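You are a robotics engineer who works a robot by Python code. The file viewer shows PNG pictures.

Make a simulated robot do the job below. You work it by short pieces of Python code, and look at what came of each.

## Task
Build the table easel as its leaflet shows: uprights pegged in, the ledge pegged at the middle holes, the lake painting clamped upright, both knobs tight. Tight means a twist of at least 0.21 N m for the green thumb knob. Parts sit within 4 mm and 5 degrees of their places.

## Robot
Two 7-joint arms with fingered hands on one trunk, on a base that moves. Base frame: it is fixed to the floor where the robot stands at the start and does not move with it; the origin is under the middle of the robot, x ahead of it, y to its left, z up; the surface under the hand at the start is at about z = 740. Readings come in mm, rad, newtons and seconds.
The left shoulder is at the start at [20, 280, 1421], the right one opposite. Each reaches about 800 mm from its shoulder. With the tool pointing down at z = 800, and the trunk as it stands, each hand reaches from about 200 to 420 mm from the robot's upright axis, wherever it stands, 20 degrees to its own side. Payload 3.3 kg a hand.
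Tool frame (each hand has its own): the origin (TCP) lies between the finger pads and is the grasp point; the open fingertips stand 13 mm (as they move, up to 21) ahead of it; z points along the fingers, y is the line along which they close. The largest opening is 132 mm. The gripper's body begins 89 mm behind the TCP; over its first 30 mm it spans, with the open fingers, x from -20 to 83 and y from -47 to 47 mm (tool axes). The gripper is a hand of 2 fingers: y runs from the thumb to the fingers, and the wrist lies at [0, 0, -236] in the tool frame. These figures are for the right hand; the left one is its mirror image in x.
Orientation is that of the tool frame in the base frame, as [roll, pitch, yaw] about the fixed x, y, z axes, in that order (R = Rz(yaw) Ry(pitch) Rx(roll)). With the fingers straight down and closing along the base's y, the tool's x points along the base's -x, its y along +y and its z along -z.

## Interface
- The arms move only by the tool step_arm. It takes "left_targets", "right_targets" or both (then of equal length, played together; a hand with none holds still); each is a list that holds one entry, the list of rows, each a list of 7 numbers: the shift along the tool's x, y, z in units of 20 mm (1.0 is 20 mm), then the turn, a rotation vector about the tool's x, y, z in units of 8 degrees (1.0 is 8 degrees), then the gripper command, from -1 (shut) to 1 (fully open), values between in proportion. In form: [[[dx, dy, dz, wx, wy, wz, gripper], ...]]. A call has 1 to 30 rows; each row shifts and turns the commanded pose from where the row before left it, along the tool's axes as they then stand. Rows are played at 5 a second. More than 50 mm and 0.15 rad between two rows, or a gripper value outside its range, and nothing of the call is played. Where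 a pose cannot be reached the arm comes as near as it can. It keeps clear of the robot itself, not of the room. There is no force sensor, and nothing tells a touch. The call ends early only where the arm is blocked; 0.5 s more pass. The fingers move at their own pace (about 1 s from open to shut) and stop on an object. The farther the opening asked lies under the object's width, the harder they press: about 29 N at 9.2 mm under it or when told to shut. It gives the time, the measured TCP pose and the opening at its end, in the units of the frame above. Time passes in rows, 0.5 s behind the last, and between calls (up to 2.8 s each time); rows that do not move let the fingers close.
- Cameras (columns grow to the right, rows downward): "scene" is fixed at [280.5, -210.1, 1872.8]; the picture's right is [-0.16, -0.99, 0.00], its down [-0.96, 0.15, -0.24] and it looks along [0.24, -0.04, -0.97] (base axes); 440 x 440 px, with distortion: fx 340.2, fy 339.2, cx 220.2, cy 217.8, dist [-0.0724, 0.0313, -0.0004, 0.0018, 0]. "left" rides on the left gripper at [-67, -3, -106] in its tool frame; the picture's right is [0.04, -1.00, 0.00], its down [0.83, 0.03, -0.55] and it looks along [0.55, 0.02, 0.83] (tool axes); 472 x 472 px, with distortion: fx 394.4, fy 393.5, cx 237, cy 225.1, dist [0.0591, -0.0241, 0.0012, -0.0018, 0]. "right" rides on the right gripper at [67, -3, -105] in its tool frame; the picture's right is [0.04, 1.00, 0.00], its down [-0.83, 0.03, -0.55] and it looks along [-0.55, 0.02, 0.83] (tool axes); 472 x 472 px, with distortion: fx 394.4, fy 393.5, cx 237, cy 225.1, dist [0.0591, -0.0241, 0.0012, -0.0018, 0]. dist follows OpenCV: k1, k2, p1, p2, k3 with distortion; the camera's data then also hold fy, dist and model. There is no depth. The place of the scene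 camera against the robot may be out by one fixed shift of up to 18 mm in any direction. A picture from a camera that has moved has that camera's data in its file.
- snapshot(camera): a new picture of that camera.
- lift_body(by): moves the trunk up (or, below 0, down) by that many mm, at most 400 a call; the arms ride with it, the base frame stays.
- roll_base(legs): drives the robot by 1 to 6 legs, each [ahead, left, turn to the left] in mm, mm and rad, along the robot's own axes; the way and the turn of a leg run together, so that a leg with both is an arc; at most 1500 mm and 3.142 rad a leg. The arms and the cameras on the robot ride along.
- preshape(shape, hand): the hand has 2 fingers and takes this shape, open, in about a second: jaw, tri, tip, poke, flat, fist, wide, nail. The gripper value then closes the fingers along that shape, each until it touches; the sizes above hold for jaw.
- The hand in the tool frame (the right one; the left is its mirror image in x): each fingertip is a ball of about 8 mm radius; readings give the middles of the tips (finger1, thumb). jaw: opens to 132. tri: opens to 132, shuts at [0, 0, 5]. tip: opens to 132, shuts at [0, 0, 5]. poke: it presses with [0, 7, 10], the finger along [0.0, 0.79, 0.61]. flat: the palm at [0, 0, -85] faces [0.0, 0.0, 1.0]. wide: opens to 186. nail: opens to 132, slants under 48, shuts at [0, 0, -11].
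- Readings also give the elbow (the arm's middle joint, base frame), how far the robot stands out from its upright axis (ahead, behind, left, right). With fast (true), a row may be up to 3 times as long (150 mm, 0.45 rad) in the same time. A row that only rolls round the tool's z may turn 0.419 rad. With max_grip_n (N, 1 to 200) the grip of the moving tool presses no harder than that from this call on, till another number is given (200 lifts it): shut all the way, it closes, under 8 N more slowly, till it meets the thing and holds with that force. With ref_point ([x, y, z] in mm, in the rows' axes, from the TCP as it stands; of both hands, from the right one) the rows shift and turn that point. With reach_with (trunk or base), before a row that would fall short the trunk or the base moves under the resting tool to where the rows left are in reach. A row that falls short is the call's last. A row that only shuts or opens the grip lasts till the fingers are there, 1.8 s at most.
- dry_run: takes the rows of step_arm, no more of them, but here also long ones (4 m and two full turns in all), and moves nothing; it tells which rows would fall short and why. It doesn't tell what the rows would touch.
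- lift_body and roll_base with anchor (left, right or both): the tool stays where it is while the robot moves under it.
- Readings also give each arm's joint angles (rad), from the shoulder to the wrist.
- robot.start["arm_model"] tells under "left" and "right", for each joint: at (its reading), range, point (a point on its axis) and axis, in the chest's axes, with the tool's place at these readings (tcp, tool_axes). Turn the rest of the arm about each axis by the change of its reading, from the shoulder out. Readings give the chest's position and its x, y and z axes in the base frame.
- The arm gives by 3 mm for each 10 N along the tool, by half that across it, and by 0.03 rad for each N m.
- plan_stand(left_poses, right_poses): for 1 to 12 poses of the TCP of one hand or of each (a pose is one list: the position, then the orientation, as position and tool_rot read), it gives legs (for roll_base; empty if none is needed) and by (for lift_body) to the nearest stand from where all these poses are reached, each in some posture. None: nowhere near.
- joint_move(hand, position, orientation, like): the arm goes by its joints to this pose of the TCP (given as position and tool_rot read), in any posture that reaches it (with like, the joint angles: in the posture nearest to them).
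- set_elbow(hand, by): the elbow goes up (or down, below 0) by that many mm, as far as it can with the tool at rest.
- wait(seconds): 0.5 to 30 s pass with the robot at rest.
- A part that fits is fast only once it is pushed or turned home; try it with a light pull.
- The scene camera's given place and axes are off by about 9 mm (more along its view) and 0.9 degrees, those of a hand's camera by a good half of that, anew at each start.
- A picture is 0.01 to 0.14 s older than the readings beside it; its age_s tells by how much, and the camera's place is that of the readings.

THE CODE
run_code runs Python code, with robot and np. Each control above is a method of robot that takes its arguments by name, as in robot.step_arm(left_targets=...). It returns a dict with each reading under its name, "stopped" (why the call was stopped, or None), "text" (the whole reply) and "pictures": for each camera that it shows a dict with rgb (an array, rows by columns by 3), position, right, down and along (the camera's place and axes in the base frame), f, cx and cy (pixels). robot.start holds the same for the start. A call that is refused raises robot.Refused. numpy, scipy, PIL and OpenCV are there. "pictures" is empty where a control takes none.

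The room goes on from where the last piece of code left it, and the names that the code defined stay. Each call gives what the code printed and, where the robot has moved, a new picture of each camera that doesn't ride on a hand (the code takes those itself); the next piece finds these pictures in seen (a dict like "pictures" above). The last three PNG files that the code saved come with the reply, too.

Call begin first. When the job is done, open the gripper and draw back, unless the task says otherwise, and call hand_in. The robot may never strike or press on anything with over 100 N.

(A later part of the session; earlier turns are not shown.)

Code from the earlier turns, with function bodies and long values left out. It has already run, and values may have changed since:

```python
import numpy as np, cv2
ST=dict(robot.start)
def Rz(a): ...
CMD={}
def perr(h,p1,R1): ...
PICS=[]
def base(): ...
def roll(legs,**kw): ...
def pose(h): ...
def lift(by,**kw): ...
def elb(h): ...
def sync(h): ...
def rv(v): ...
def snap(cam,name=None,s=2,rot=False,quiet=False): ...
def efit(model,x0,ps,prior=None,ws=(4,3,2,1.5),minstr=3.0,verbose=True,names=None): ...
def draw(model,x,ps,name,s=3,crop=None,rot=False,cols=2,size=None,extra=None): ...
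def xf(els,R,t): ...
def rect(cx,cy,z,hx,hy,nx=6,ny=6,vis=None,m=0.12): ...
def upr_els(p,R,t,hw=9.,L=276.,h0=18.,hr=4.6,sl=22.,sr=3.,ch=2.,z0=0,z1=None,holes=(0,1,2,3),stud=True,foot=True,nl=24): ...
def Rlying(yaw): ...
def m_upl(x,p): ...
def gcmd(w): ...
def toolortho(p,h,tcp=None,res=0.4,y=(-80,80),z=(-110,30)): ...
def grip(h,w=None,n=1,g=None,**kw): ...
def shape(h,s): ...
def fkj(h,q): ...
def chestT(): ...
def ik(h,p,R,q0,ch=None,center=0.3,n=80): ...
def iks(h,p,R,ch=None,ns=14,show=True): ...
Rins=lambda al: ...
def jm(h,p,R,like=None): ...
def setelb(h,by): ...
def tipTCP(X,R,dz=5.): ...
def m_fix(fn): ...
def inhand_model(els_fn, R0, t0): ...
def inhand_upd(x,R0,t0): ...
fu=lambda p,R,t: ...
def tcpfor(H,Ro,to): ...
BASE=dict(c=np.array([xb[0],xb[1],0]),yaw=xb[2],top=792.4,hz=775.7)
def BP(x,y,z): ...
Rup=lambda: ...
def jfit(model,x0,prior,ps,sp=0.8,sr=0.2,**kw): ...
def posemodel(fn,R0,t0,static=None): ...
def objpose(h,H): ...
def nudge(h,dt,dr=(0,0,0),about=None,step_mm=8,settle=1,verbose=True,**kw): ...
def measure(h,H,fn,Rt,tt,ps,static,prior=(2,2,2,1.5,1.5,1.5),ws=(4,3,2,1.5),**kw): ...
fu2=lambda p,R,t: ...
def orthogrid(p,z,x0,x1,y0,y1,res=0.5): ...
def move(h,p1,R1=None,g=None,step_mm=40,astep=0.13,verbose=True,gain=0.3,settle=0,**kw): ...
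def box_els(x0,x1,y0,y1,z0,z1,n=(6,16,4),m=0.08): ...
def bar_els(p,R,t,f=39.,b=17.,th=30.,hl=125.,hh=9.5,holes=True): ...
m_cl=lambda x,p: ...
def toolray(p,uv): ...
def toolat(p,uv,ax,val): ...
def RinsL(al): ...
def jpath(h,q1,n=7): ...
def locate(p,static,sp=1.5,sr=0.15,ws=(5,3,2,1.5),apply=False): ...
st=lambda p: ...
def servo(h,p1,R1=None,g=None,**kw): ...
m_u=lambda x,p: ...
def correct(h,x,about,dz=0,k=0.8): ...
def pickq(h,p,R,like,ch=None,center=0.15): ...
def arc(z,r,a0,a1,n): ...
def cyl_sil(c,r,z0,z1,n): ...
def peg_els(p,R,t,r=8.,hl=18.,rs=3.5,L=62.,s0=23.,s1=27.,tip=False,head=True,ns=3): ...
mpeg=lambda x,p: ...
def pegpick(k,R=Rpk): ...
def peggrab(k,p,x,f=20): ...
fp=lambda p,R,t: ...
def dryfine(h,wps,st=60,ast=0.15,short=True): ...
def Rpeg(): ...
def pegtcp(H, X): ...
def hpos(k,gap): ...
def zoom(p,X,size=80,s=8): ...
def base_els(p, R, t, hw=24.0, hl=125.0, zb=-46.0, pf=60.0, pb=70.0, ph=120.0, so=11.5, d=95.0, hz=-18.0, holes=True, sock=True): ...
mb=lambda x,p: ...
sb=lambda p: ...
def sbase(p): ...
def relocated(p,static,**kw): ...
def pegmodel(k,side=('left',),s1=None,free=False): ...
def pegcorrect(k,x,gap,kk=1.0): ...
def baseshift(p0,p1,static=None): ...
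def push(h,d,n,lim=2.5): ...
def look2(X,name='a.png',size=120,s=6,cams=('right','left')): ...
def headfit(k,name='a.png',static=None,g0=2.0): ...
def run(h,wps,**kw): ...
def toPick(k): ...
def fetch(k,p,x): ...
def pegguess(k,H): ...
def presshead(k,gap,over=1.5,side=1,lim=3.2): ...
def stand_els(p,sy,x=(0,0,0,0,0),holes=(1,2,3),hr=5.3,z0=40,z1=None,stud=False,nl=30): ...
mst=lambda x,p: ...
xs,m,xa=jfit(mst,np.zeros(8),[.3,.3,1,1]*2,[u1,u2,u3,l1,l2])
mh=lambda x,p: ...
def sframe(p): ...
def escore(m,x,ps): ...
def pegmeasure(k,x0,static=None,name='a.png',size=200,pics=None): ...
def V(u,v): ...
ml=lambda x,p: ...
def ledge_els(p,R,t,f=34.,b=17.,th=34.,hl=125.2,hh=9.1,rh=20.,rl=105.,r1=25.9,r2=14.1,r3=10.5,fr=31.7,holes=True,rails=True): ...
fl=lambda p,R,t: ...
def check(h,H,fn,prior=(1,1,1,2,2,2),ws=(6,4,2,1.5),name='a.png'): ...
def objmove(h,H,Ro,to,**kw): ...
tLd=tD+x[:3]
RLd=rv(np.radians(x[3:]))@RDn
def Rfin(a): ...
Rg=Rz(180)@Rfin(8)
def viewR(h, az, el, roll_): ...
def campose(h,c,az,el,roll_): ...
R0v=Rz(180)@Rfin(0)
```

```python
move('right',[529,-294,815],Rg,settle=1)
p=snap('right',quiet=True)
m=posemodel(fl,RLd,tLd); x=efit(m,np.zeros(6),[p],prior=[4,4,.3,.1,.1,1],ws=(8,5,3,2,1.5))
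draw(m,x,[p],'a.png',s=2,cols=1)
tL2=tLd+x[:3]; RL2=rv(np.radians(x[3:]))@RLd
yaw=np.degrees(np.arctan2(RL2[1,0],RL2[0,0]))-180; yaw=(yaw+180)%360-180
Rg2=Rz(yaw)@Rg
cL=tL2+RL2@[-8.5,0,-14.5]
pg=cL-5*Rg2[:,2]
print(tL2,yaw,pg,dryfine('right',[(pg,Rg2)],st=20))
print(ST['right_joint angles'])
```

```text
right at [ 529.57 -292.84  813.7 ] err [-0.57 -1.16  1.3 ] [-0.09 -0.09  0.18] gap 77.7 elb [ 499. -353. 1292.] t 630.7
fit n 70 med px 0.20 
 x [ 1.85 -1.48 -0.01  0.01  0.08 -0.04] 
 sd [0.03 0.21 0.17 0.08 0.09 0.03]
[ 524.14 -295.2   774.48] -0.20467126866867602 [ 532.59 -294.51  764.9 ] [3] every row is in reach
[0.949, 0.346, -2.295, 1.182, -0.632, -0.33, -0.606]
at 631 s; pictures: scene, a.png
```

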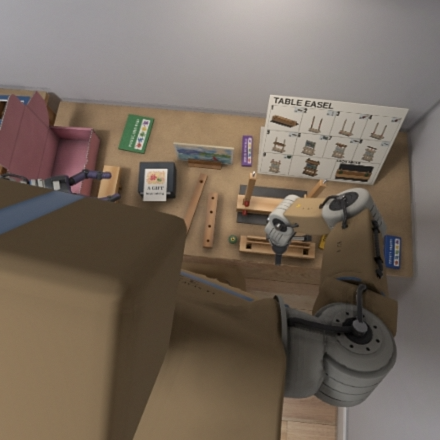

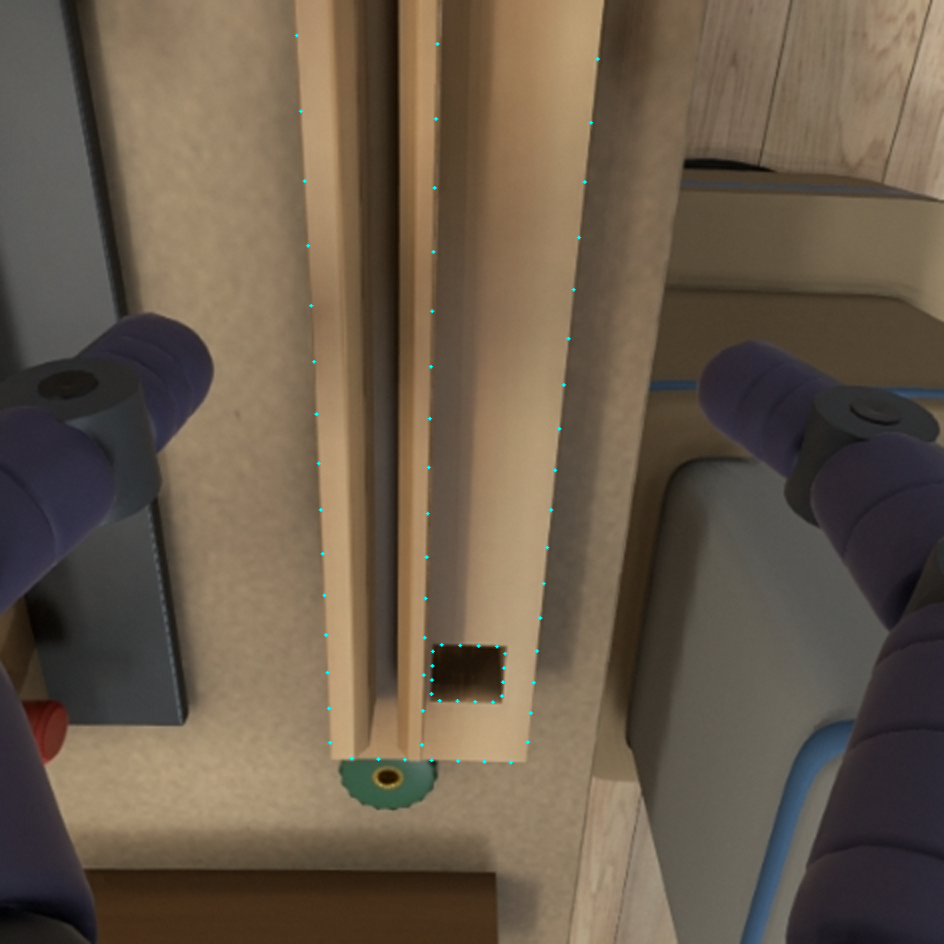

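```python
move('right',pg,Rg2,step_mm=15,settle=1)
move('right',pg,Rg2,step_mm=15,settle=1)
grip('right',56,n=2)
grip('right',g=-1,n=3,max_grip_n=200)
t,R=pose('right'); HR=(R.T@RL2,R.T@(tL2-t))
HR=check('right',HR,fl,prior=(2,2,1,1,1,1))
print(HR,objpose('right',HR))
```

```text
right at [ 533.65 -294.55  763.9 ] err [-1.06  0.04  1.  ] [-0.15 -0.15 -0.13] gap 77.7 elb [ 466. -320. 1247.] t 632.2
right at [ 533.19 -296.33  764.1 ] err [-0.6   1.82  0.8 ] [-0.09 -0.09 -0.08] gap 77.7 elb [ 465. -324. 1250.] t 632.7
right gap 56.8 [[0.1, 37.4, 4.8], [0.0, -37.6, 5.4]] pos [ 533.08 -295.94  764.  ]
right gap 44.9 [[-0.5, 29.5, 5.4], [-0.7, -29.3, 4.2]] pos [ 532.04 -294.36  765.2 ]
fit n 57 med px 0.16 
 x [-2.31  1.07 -0.96 -0.53  0.01 -0.13] 
 sd [0.28 0.06 0.12 0.15 0.11 0.03]
(array([[ 0.  ,  0.99,  0.14],
       [ 1.  ,  0.  , -0.01],
       [-0.01,  0.14, -0.99]]), array([ -0.17,   8.87, -10.1 ])) (array([[-1.  , -0.  ,  0.01],
       [ 0.  , -1.  , -0.  ],
       [ 0.01, -0.  ,  1.  ]]), array([ 523.19, -292.78,  775.19]))
at 636 s; pictures: scene, a.png
```

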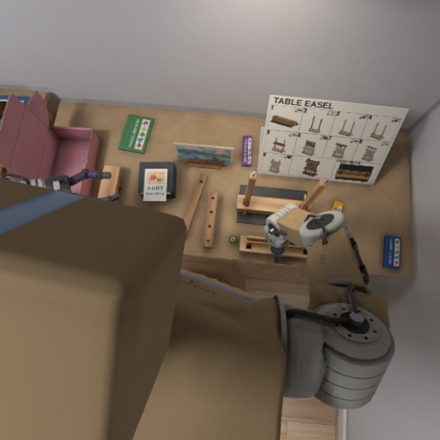

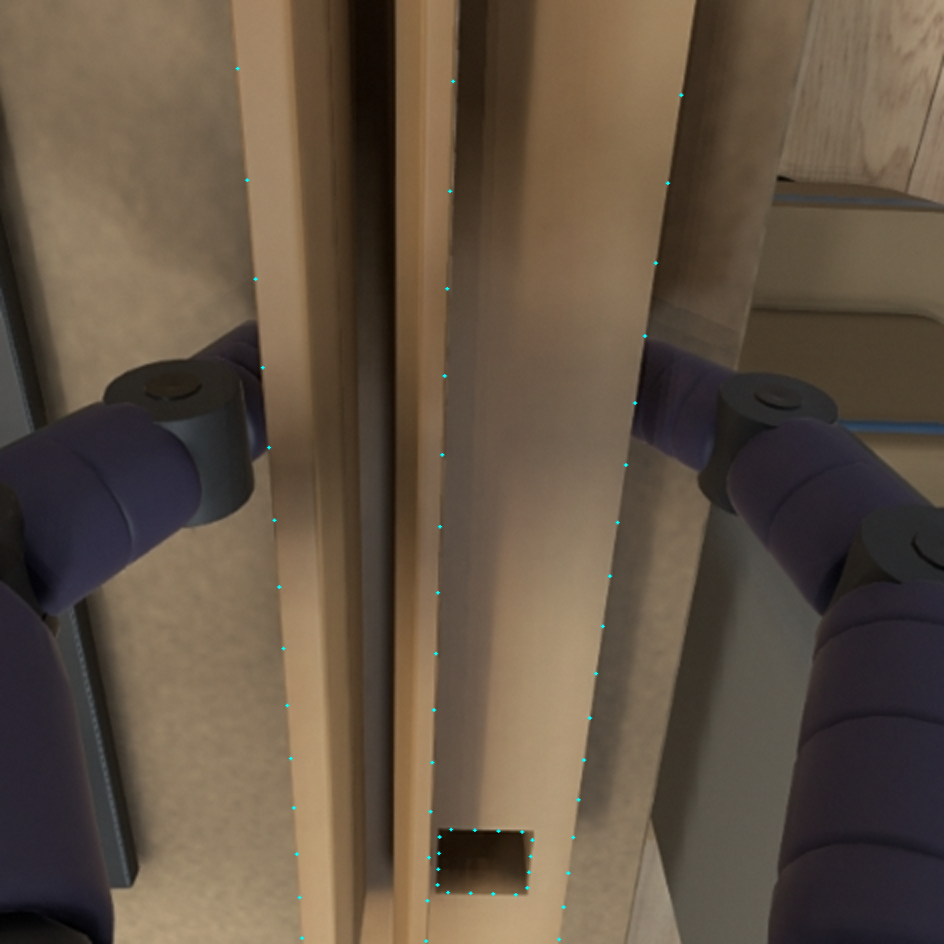

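```python
p0,R0=CMD['right']
move('right',p0+[0,0,30],step_mm=10,settle=1)
HR=check('right',HR,fl)
move('right',[495,-290,880],step_mm=25)
p0,R0=CMD['right']
wp=[(p0,Rz(-a)@R0) for a in (45,90,135,180)]
print(dryfine('right',wp,st=48),ST['right_joint angles'])
```

```text
right at [ 533.04 -294.61  795.1 ] err [-0.27 -0.45 -0.44] [-0.07 -0.06 -0.06] gap 45.0 elb [ 481. -349. 1270.] t 637.5
fit n 58 med px 0.24 
 x [0.24 0.02 0.15 0.14 0.35 0.06] 
 sd [0.28 0.07 0.14 0.16 0.11 0.03]
right at [ 495.23 -289.71  880.8 ] err [-0.23 -0.29 -0.8 ] [-0.05  0.01 -0.05] gap 45.0 elb [ 490. -410. 1317.] t 638.9
[6, 12, 18, 24] every row is in reach [0.997, 0.565, -2.089, 1.637, -0.88, -0.6, -0.522]
at 639 s; pictures: scene, a.png
```

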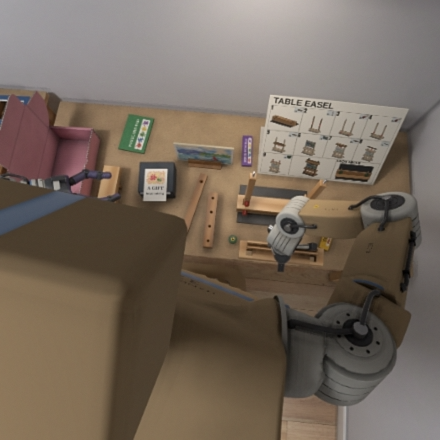

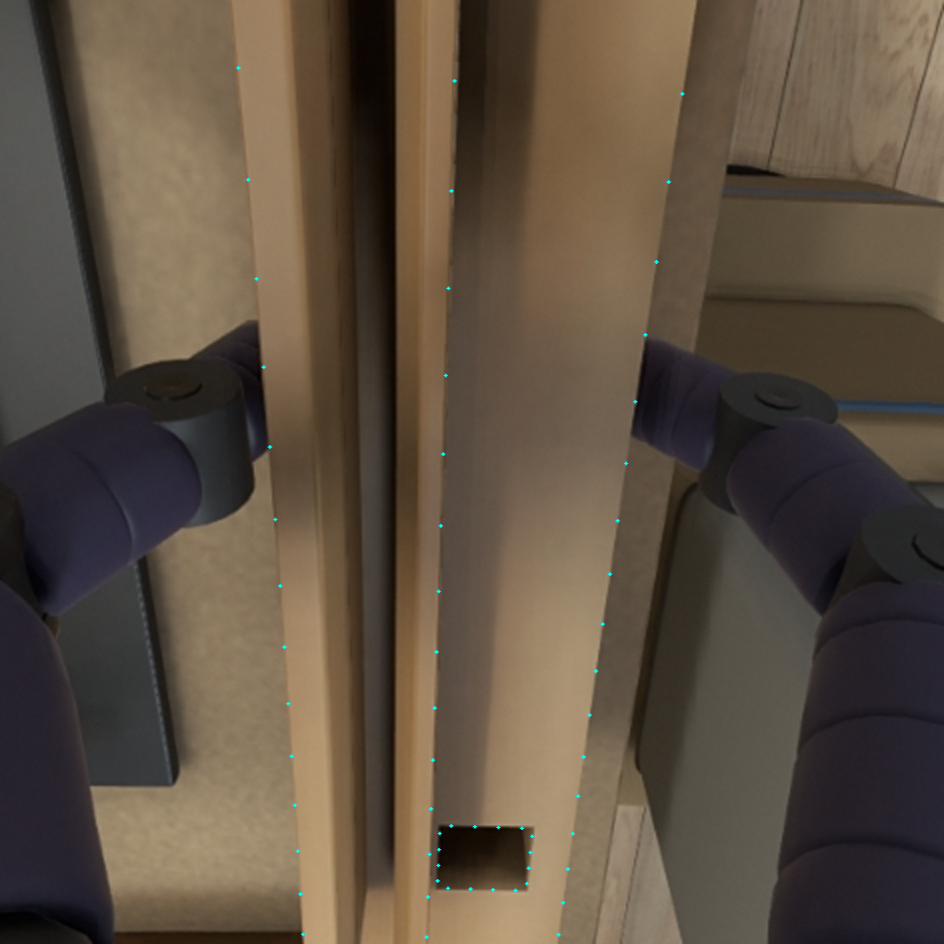

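```python
run('right',wp,astep=0.1)
HR=check('right',HR,fl)
print(objpose('right',HR),elb('right'))
RF=Rz(BASE['yaw']); 
tHigh=BP(0,0,1110)
print(tHigh)
wq=[tcpfor(HR,RF,[520,-280,1000]),tcpfor(HR,RF,[560,-272,1115]),tcpfor(HR,RF,tHigh),tcpfor(HR,RF,BP(0,0,872))]
print(dryfine('right',wq,st=48))
```

```text
right at [ 494.85 -289.81  879.5 ] err [ 0.22 -0.1   0.74] [ 0.03 -0.01  0.06] gap 45.1 elb [ 387. -479. 1284.] t 646.8
[0.478, 0.857, -1.295, 1.627, -0.84, -0.529, 1.97]
fit n 57 med px 0.19 
 x [ 1.14 -0.48 -0.78  1.3   0.86  0.16] 
 sd [0.26 0.06 0.14 0.14 0.11 0.03]
(array([[ 1.  ,  0.  ,  0.01],
       [-0.  ,  1.  , -0.02],
       [-0.01,  0.02,  1.  ]]), array([ 503.59, -290.42,  890.02])) [ 386.98 -478.52 1284.1 ]
[ 670.82 -272.42 1110.  ]
[3, 6, 9, 14] every row is in reach
at 647 s; pictures: scene, a.png
```

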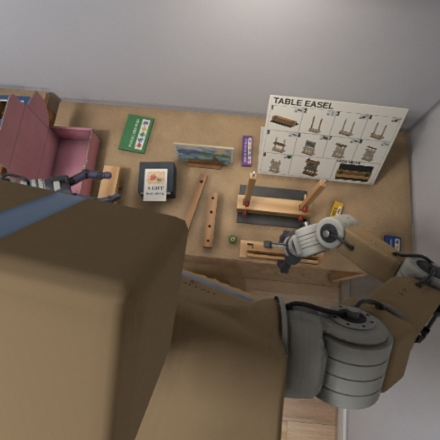

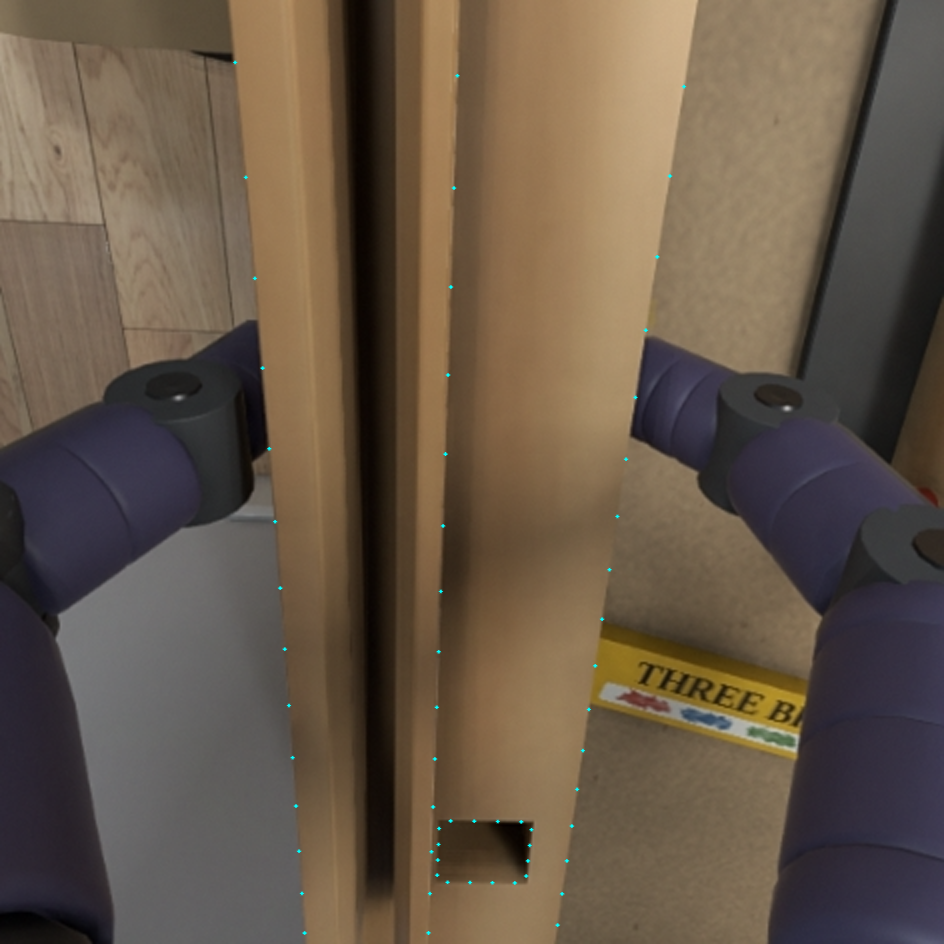

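```python
run('right',wq[:2],step_mm=30)
HR=check('right',HR,fl,name='b.png')
run('right',[tcpfor(HR,RF,BP(0,0,1118))],step_mm=25)
print(objpose('right',HR),elb('right'))
grip('left',g=1,n=1)
ppv2,RLv2=campose('left',[510,-20,985],-54,17,155)
print(ppv2,dryfine('left',[(ppv2+[-30,100,30],RLv2),(ppv2,RLv2)],st=48))
run('left',[(ppv2+[-30,100,30],RLv2),(ppv2,RLv2)],settle=1)
p=snap('left','a.png',rot=True)
```

```text
right at [ 553.03 -269.26 1104.5 ] err [-1.63 -2.39 -0.15] [0.28 0.13 0.03] gap 45.1 elb [ 469. -488. 1418.] t 650.2
[1.29, 0.929, -1.484, 2.201, -1.44, -0.201, 2.808]
fit n 58 med px 0.17 
 x [ 0.16  0.08  0.36 -0.1   0.59 -0.01] 
 sd [0.29 0.06 0.12 0.13 0.11 0.03]
right at [ 664.01 -271.59 1108.8 ] err [-1.87 -0.65 -1.11] [-0.37 -0.01  0.05] gap 45.1 elb [ 519. -446. 1461.] t 651.8
[1.536, 0.719, -1.756, 1.649, -1.265, 0.014, 2.494]
(array([[ 1.  , -0.  ,  0.  ],
       [ 0.  ,  1.  , -0.01],
       [-0.  ,  0.01,  1.  ]]), array([ 672.69, -271.85, 1119.1 ])) [ 518.92 -445.52 1460.9 ]
left gap 132.1 [[0.3, 73.7, 4.9], [0.2, -74.9, 5.4]] pos [ 582.23  176.48 1099.8 ]
[ 579.54 -118.51 1019.56] [5, 8] every row is in reach
left at [ 579.32 -116.27 1019.8 ] err [ 0.22 -2.24 -0.24] [-0.1  -0.2   0.12] gap 132.1 elb [ 393.  317. 1202.] t 657.1
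[0.384, 0.201, -1.419, 1.279, 0.099, 0.122, -0.642]
pic 187 left [513.07 -15.23 990.8 ]
at 657 s; pictures: scene, b.png, a.png
```

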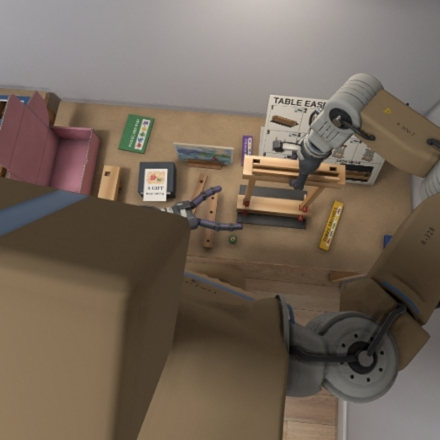

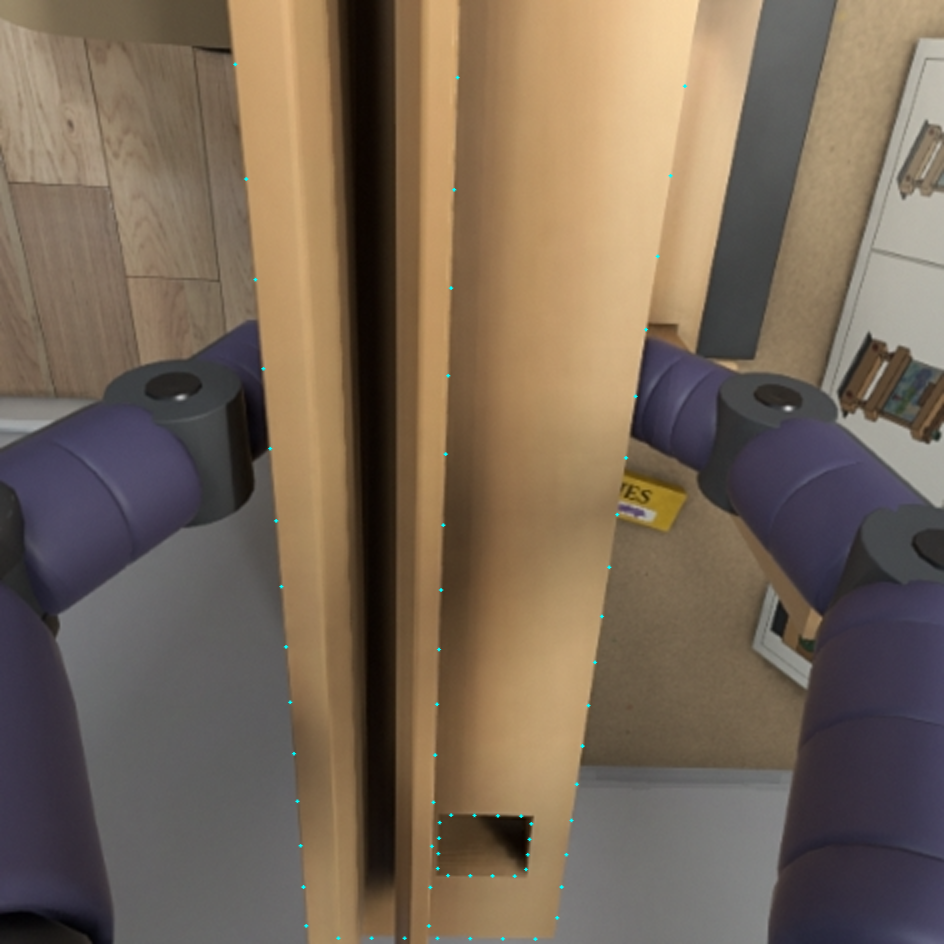

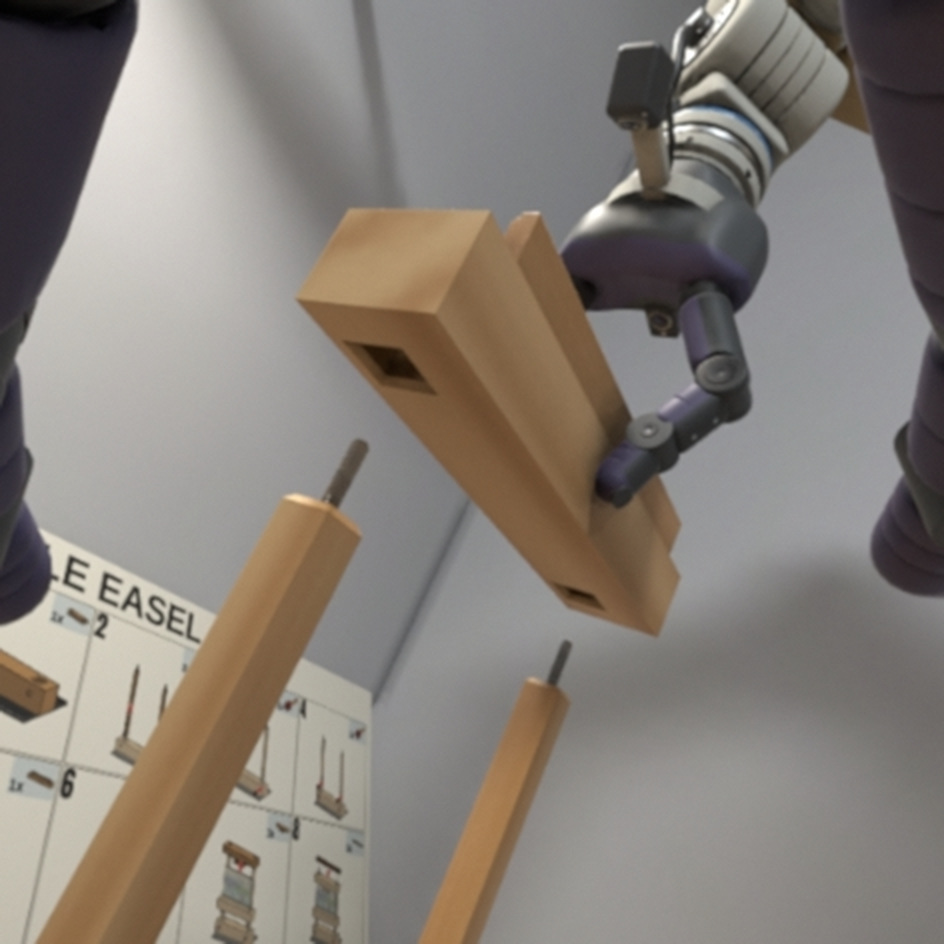

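```python
def stops(p):
    return stand_els(p,1,np.r_[xs[:4],0],holes=(),z0=120,stud=True)+stand_els(p,-1,np.r_[xs[4:8],0],holes=(),z0=120,stud=True)
def fl2(p,R,t,ch=12.3):
    E=ledge_els(p,R,t,rails=(R.T@(p['position']-t))[2]>0)
    if (R.T@(p['position']-t))[2]<-50:
        F=[]
        for s in(-1,1): F+=rect(0,s*95.1,-34,ch,ch,5,5)
        E+=xf(F,R,t)
    return E
pl=PICS[187]
tt=BP(0,0,1118)
x,m,xa=measure('right',HR,fl2,RF,tt,[pl],stops,prior=(2,2,2,1,1,0.5),ws=(6,4,3,2,1.5))
draw(m,xa,[pl],'a.png',s=3,cols=1,rot=True,crop=BP(0,30,1070),size=300)
```

```text
from grip [ 2.4   1.24  0.52  0.37 -0.11 -0.01]
x [ 1.78  2.88  0.41  0.73 -0.51  0.25] 
cams [[ 0.5  -2.53 -1.97  0.11 -0.17  0.05]]
at 657 s; pictures: a.png
```

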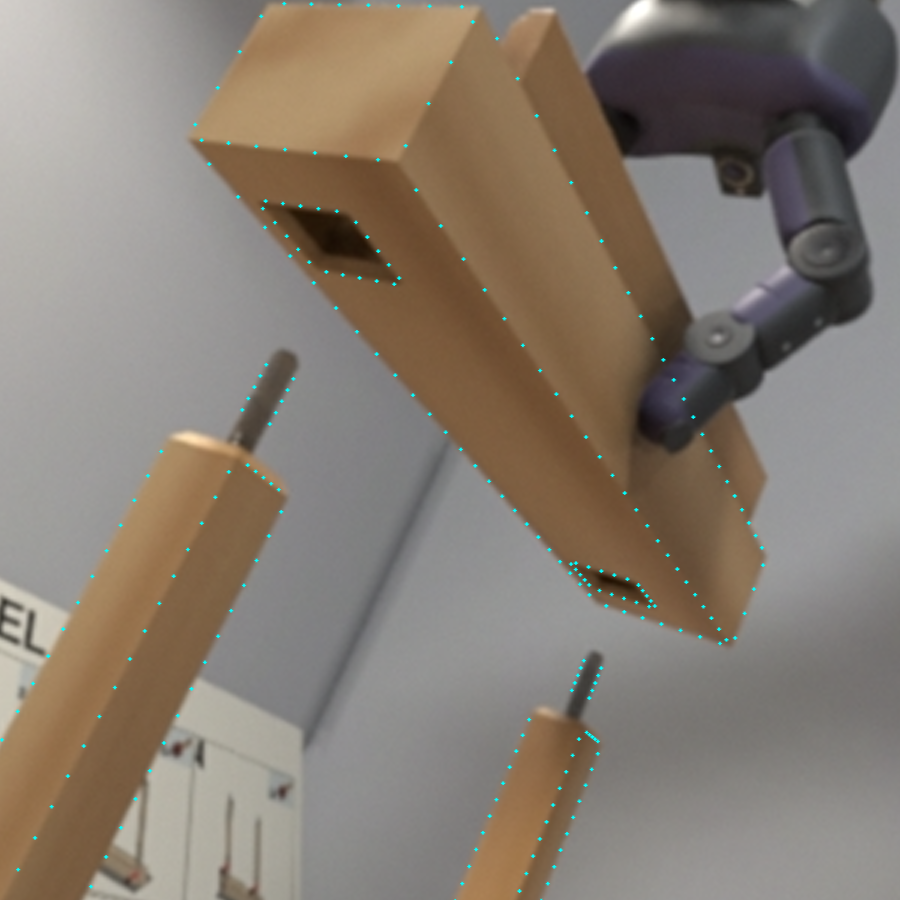

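```python
correct('right',x,BP(0,0,1084),dz=-20,k=0.9)
def lm(z,name='a.png',both=True):
    global HR
    pl=snap('left',quiet=True); pr=snap('right',quiet=True)
    m0=inhand_model(fl,*HR); x0=efit(m0,np.zeros(6),[pr],prior=(1,1,1,1,2,1),ws=(6,4,2,1.5),verbose=False); HR=inhand_upd(x0,*HR)
    tt=BP(0,0,z)
    x,m,xa=measure('right',HR,fl2,RF,tt,[pl],stops,prior=(2,2,2,1,1,0.5),ws=(6,4,3,2,1.5),sp=1.5)
    draw(m,xa,[pl],name,s=3,cols=1,rot=True,crop=BP(0,30,z-40),size=300)
    return x
x=lm(1098)
```

```text
right at [ 661.07 -274.96 1088.1 ] err [ 0.22  0.63 -0.02] [ 0.    0.   -0.29] gap 45.1 elb [ 521. -441. 1446.] t 658.2
from grip [-0.98 -3.21  0.05  0.01  0.14  0.11]
x [-1.77 -0.86 -2.29 -0.09  0.05  0.25] 
cams [[ 1.84 -2.2   1.1   0.16 -0.21 -0.12]]
at 658 s; pictures: scene, a.png
```

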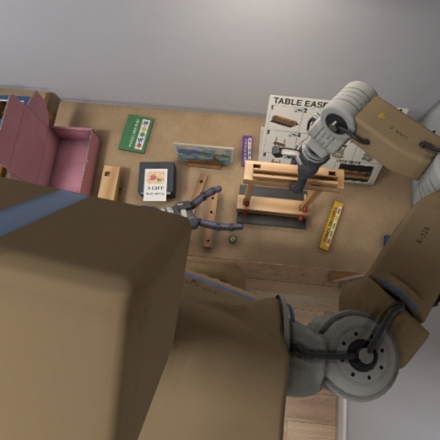

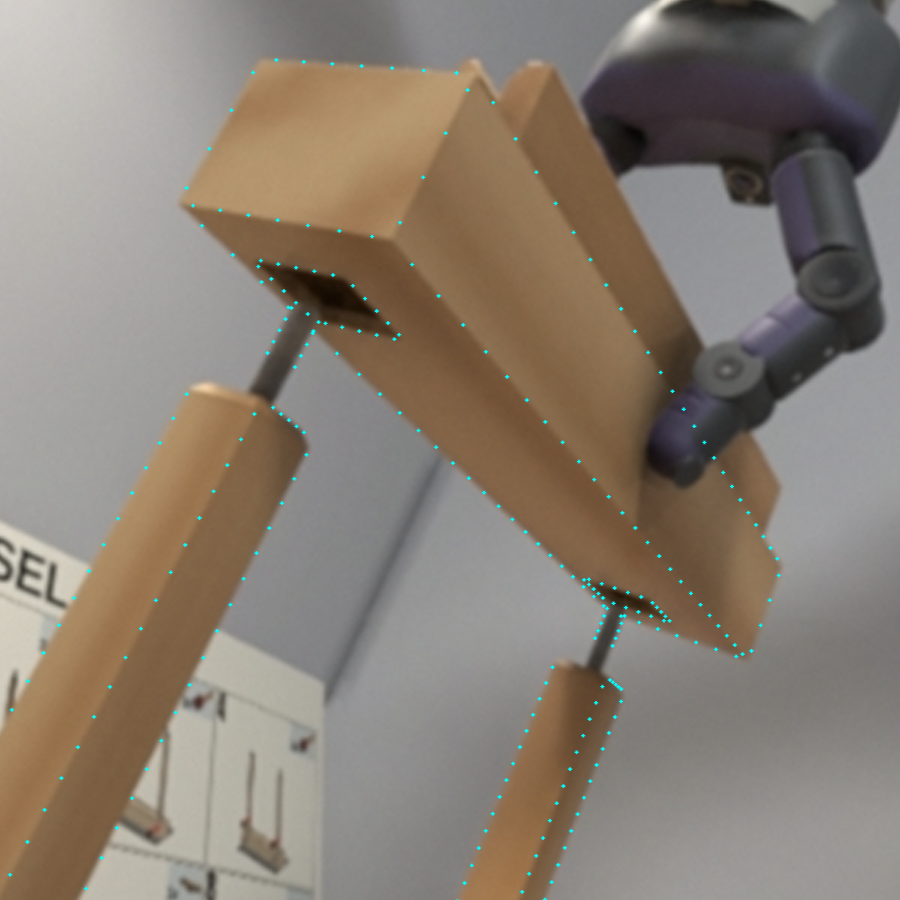

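```python
correct('right',x,BP(0,0,1062),dz=-19,k=0.75)
x=lm(1078)
```

```text
right at [ 661.51 -273.91 1068.8 ] err [1.08 0.23 0.28] [-0.1  -0.21  0.08] gap 44.7 elb [ 522. -437. 1438.] t 659.9
from grip [-0.55 -2.37  0.64  0.18  0.18 -0.43]
x [-0.59 -0.04 -0.98  0.02  0.11 -0.31] 
cams [[ 2.05 -2.23  1.13  0.14 -0.21 -0.15]]
at 660 s; pictures: scene, a.png
```

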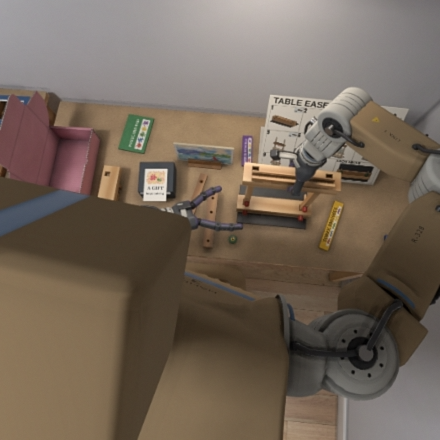

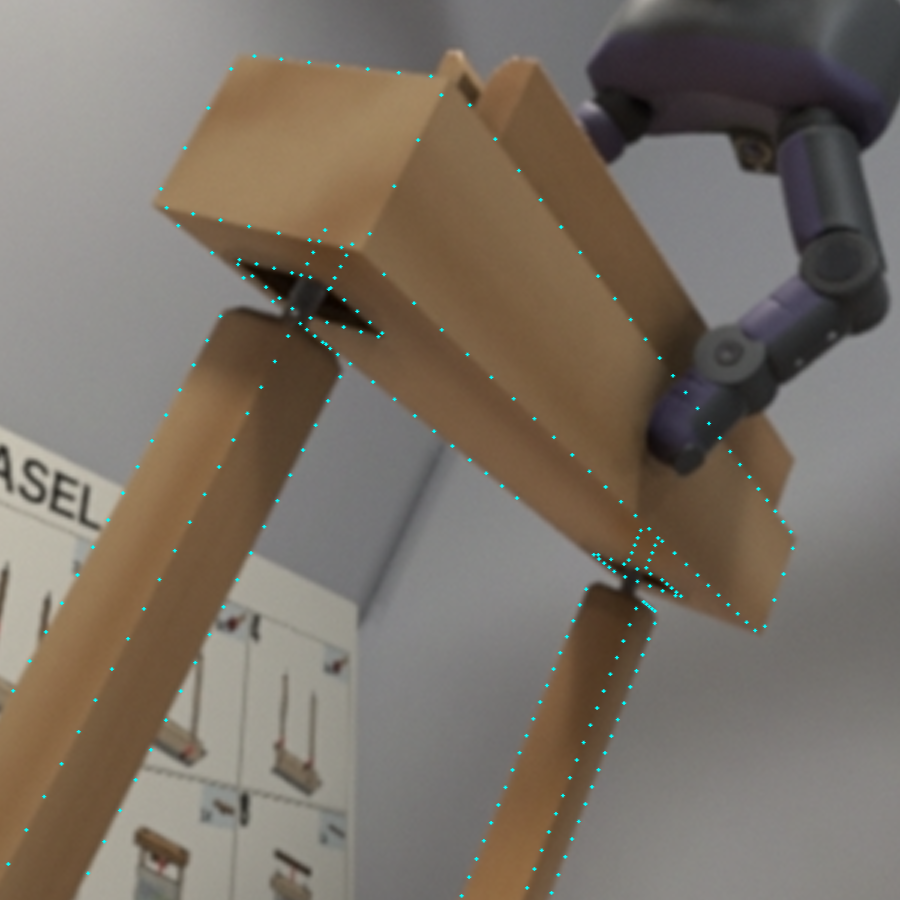

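```python
correct('right',x,BP(0,0,1044),dz=-5,k=0.7)
ok=push('right',[0,0,-3],6,lim=2.5)
print(ok)
x=lm(1055)
```

```text
right at [ 661.78 -273.73 1064.7 ] err [ 1.2   0.06 -0.64] [-0.11 -0.29  0.18] gap 44.7 elb [ 524. -435. 1430.] t 660.5
pos [ 662.63 -273.82 1061.2 ] lag [ 0.35  0.14 -0.14] gap 44.7
pos [ 662.08 -274.07 1058.8 ] lag [ 0.91  0.39 -0.74] gap 44.7
pos [ 662.7 -273.7 1054.7] lag [0.28 0.02 0.36] gap 44.7
pos [ 662.68 -273.6  1051.1 ] lag [ 0.31 -0.08  0.96] gap 44.7
pos [ 662.67 -274.74 1049.3 ] lag [ 0.31  1.06 -0.24] gap 44.7
pos [ 661.41 -273.11 1046.4 ] lag [ 1.57 -0.57 -0.34] gap 44.7
True
from grip [-0.84 -1.51  1.33  0.28  0.2  -0.33]
x [-0.13  0.88  0.46 -0.04  0.64 -0.17] 
cams [[ 1.59 -2.7  -0.5   0.27 -0.48 -0.26]]
at 664 s; pictures: scene, a.png
```

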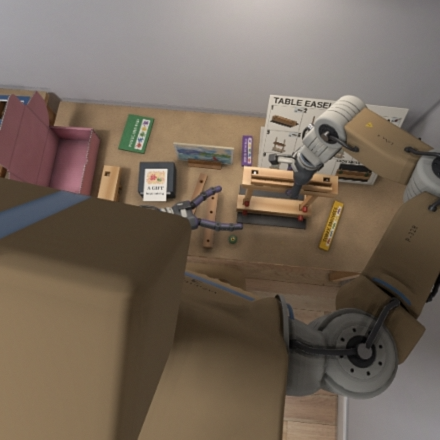

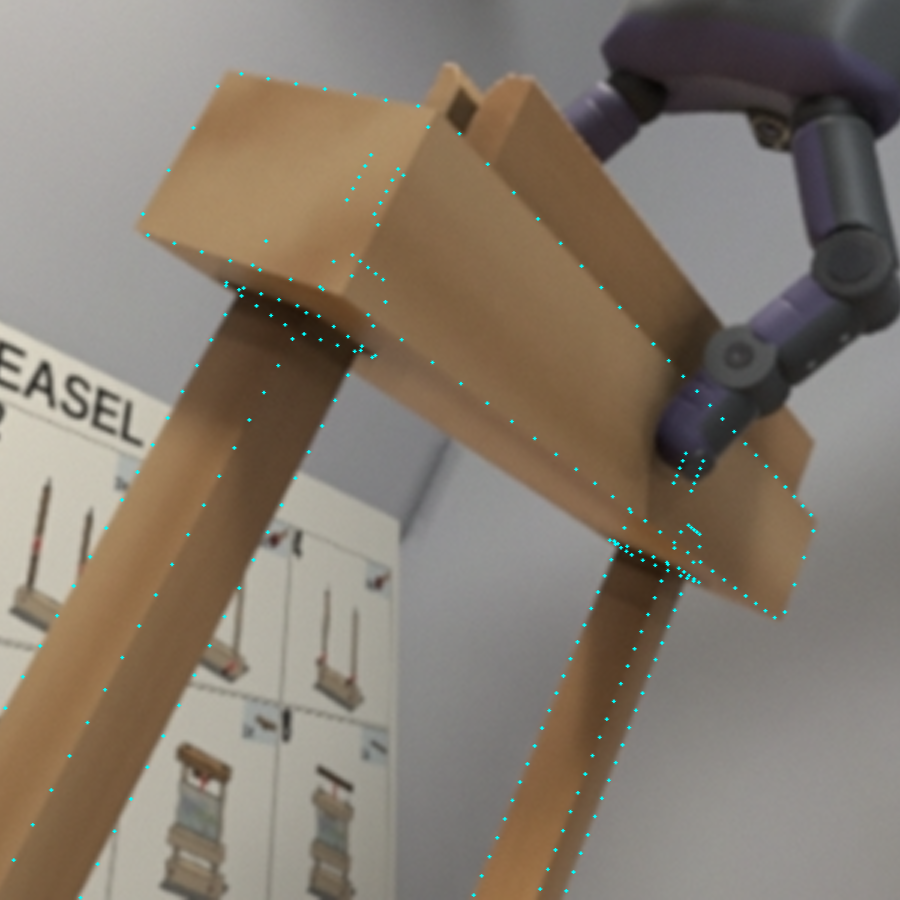

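```python
def slide(h,dz,n,lim=2.5,step_mm=5):
    for i in range(n):
        nudge(h,[0,0,dz],step_mm=step_mm,verbose=False); e,a=perr(h,*CMD[h]); print('pos',pose(h)[0],'lag',e,a,'gap',ST[h+'_finger_gap'])
        if e[2]*np.sign(dz)>lim or np.abs(e[:2]).max()>4: return False
    return True
ok=slide('right',-10,8)
print(ok)
pl=snap('left','a.png',rot=True); pr=snap('right','b.png')
```

```text
pos [ 662.69 -272.87 1035.7 ] lag [ 0.29 -0.8   0.36] [-0.11 -0.29  0.29] gap 44.7
pos [ 660.96 -274.16 1025.9 ] lag [2.02 0.48 0.16] [-0.11 -0.29  0.18] gap 44.7
pos [ 661.59 -274.2  1015.8 ] lag [1.39 0.52 0.26] [-0.11 -0.29  0.18] gap 44.7
pos [ 659.94 -273.81 1005.9 ] lag [3.04 0.13 0.16] [-0.11 -0.29  0.29] gap 44.7
pos [ 662.25 -274.33  994.4 ] lag [0.73 0.66 1.66] [-0.11 -0.29  0.18] gap 44.7
pos [ 661.29 -273.45  985.9 ] lag [ 1.69 -0.23  0.16] [-0.11 -0.29  0.18] gap 44.7
pos [ 663.57 -273.47  975.  ] lag [-0.59 -0.21  1.06] [-0.11 -0.17  0.19] gap 44.7
pos [ 662.15 -273.95  965.2 ] lag [0.83 0.27 0.86] [-0.11 -0.34  0.29] gap 44.7
True
pic 194 left [514.78 -15.48 991.38]
pic 195 right [ 661.89 -222.61 1080.57]
at 670 s; pictures: scene, a.png, b.png
```

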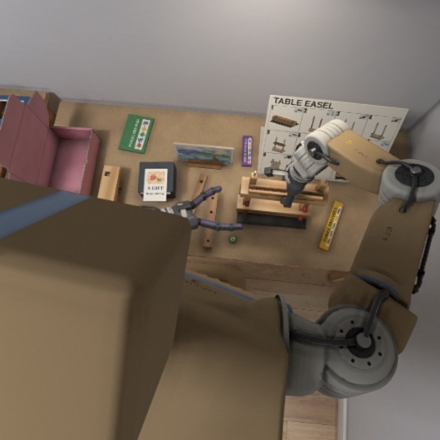

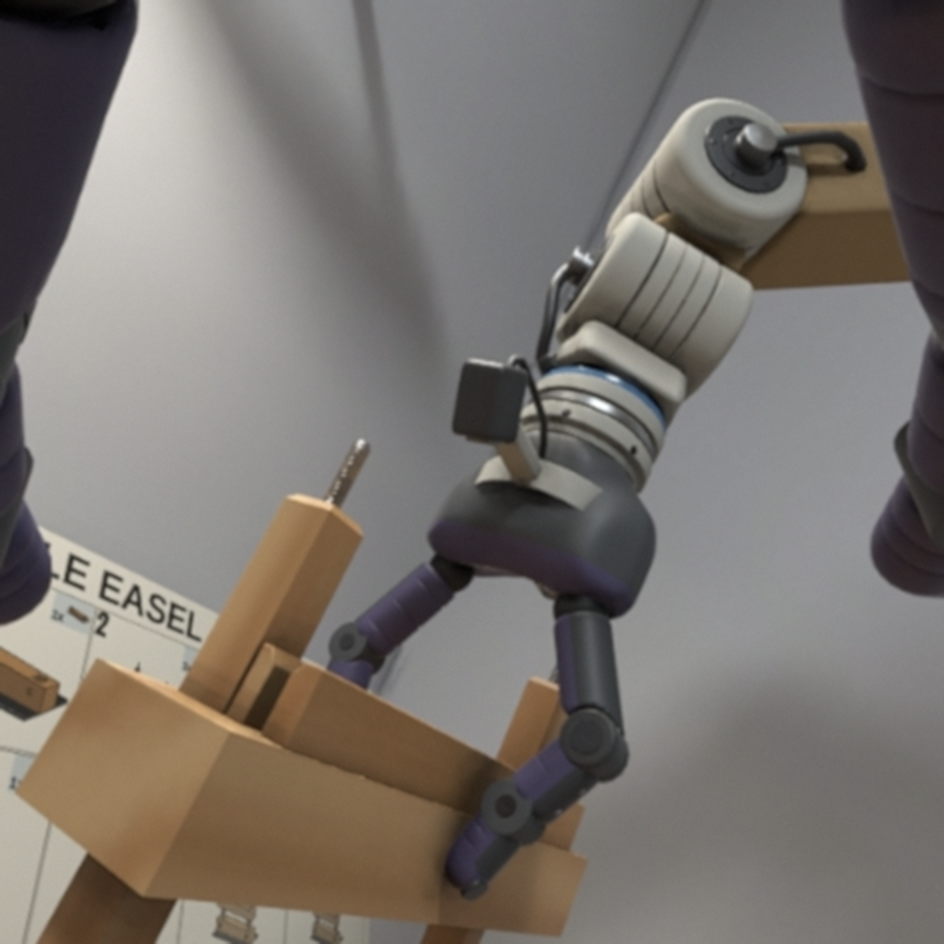

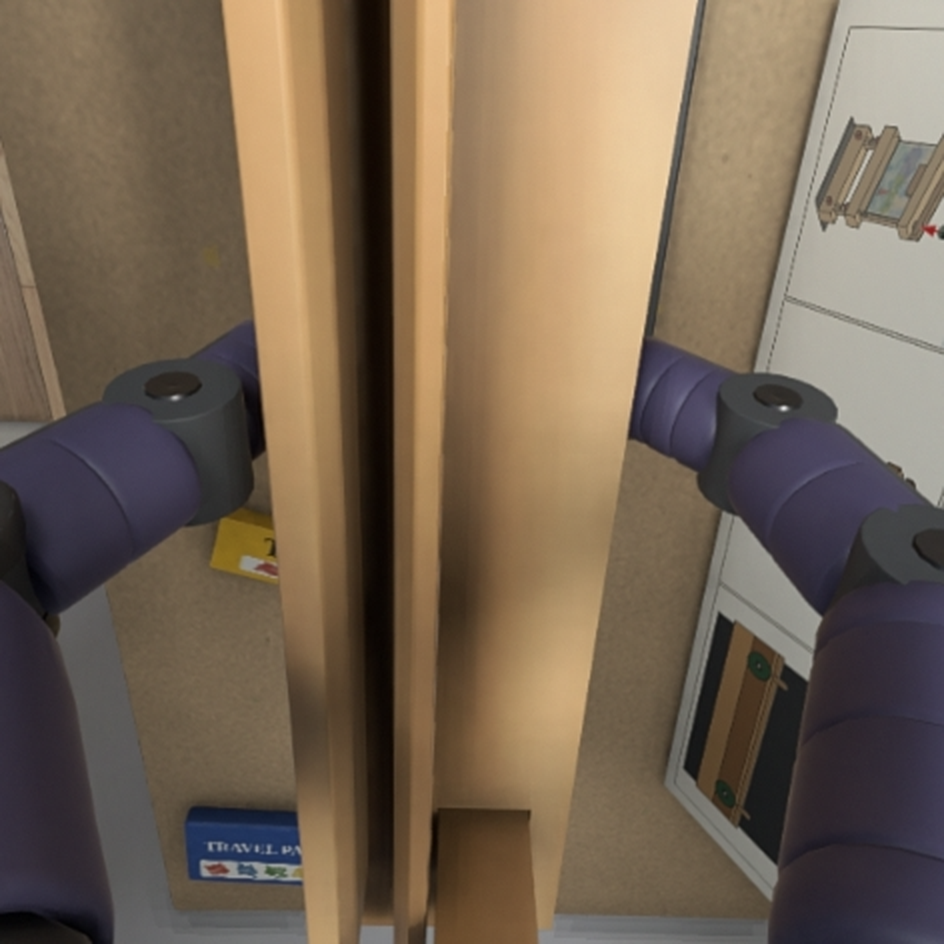

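```python
t,R=pose('right'); print(R[:,2],np.degrees(np.arcsin(R[1,2])))
ok=slide('right',-10,6)
t,R=pose('right'); W=t-236*R[:,2]; print('wrist',W,np.linalg.norm(W-BP(0,-95.28,1060)),elb('right'),ST['right_joint angles'])
pl=snap('left','a.png',rot=True)
```

```text
[ 0.    0.1  -0.99] 5.786597988301732
pos [ 662.71 -274.11  955.4 ] lag [0.27 0.43 0.66] [-0.11 -0.29  0.18] gap 44.7
pos [ 661.91 -272.66  945.7 ] lag [ 1.07 -1.01  0.36] [-0.11 -0.29  0.18] gap 44.7
pos [ 661.   -273.52  934.1 ] lag [ 1.98 -0.15  1.96] [-0.11 -0.29  0.29] gap 44.7
pos [ 662.41 -273.36  924.8 ] lag [ 0.58 -0.31  1.26] [-0.11 -0.29  0.18] gap 44.7
pos [ 665.1  -273.37  914.3 ] lag [-2.12 -0.3   1.76] [-0.11 -0.29  0.18] gap 44.7
pos [ 663.13 -273.38  904.3 ] lag [-0.15 -0.3   1.76] [-0.11 -0.29  0.18] gap 44.7
wrist [ 662.67 -297.17 1139.1 ] 106.30441653747155 [ 522.71 -374.91 1339.  ] [1.108, 0.45, -1.922, 1.011, -0.827, -0.003, 2.183]
pic 196 left [514.62 -15.43 991.4 ]
at 675 s; pictures: scene, a.png
```

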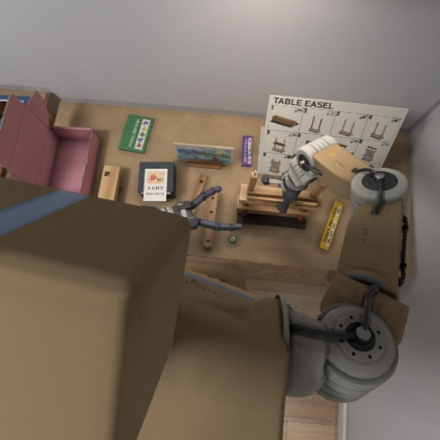

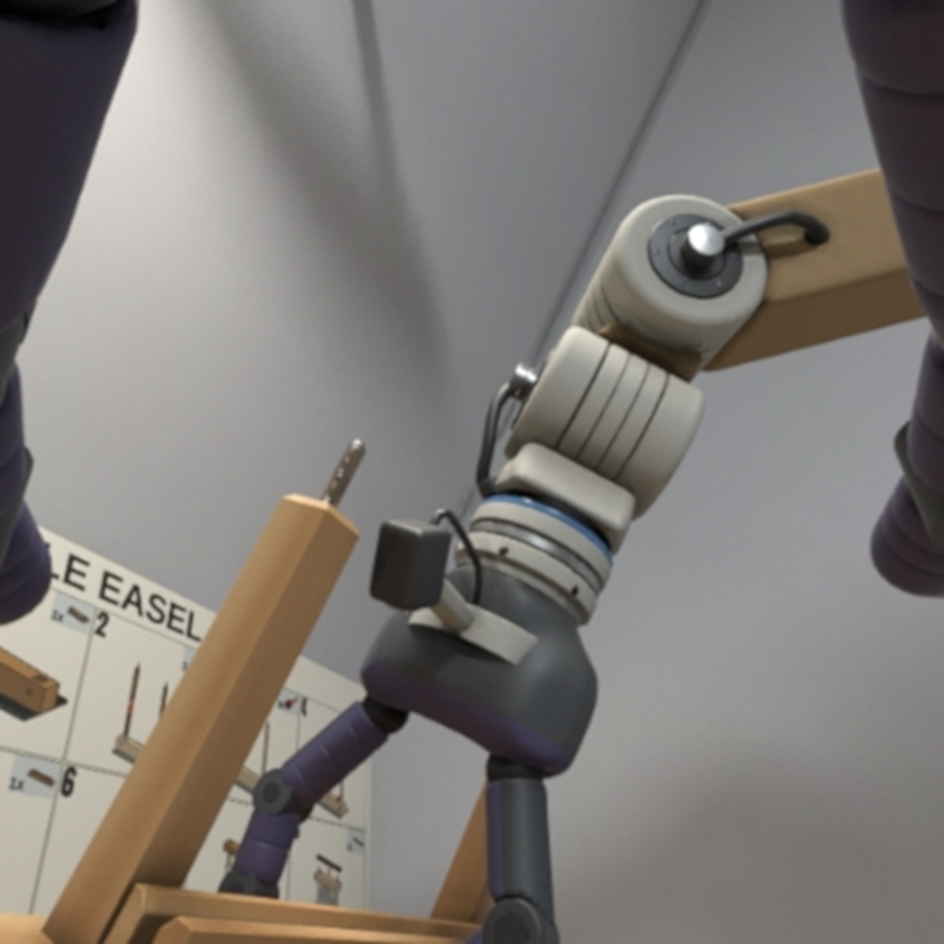

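```python
ppv3,RLv3=campose('left',[515,-20,880],-54,-10,160)
print(ppv3,ppv3-236*RLv3[:,2],dryfine('left',[(ppv3,RLv3)],st=48))
run('left',[(ppv3,RLv3)],settle=1)
nudge('right',[-0.6,0,-10],step_mm=5)
ok=slide('right',-8,2)
pl=snap('left','a.png',rot=True)
```

```text
[ 586.18 -120.44  855.93] [ 520.91   45.26 1010.78] [4] left hand would fall short: row 4 (row 4: the arm would meet the robot's body; short by 37.0 mm and 0.105 rad; the last pose is in reach with the trunk moved by -100.0 mm; with reach_with the robot looks for a place from which the rows are in reach)
0 [4] left hand would fall short: row 4 (row 4: the arm would meet the robot's body; short by 37.0 mm and 0.105 rad; the last pose is in reach with the trunk moved by -100.0 mm; with reach_with the robot looks for a place from which the rows are in reach)
Traceback (most recent call last):
  File "code156", line 3, in <module>
    run('left',[(ppv3,RLv3)],settle=1)
    ~~~^^^^^^^^^^^^^^^^^^^^^^^^^^^^^^^
  File "code95", line 5, in run
    if 'every row' not in t: print(i,t); raise RuntimeError('path not in reach')
                                         ^^^^^^^^^^^^^^^^^^^^^^^^^^^^^^^^^^^^^^^
RuntimeError: path not in reach
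at 675 s; pictures: scene
```

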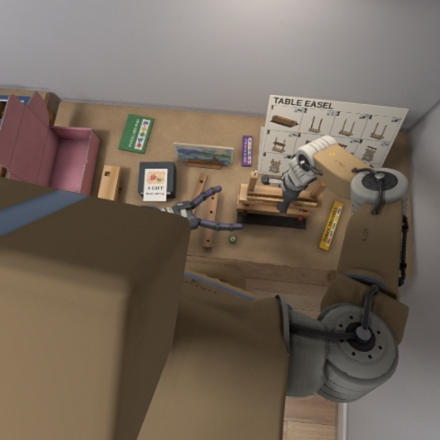

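```python
done=False
for c_,az,el,rl in [([520,20,890],-54,-10,155),([520,30,900],-54,-12,150),([520,40,920],-55,-15,150),([520,30,940],-55,-20,140)]:
    pp,RR=campose('left',c_,az,el,rl); t=dryfine('left',[(pp,RR)],st=48); print(c_,t[:80])
    if 'every row' in t:
        run('left',[(pp,RR)],settle=1); done=True; break
nudge('right',[-0.6,0,-10],step_mm=5)
ok=slide('right',-8,2)
pl=snap('left','a.png',rot=True)
```

```text
[520, 20, 890] [4] every row is in reach
left at [590.13 -79.28 866.1 ] err [ 0.91 -1.29 -0.04] [-0.18 -0.02 -0.06] gap 132.1 elb [ 420.  242. 1216.] t 677.2
[0.485, -0.059, -1.443, 0.625, -0.169, 0.124, -0.513]
right at [ 663.38 -273.52  894.2 ] err [-1.   -0.16  1.86] [-0.11 -0.29  0.18] gap 44.7 elb [ 522. -371. 1334.] t 678.3
pos [ 661.2  -272.33  886.9 ] lag [ 1.18 -1.34  1.16] [-0.11 -0.29  0.18] gap 44.7
pos [ 663.81 -273.2   878.7 ] lag [-1.43 -0.48  1.36] [-0.11 -0.29  0.18] gap 44.7
pic 197 left [523.78  21.5  894.58]
at 680 s; pictures: scene, a.png
```

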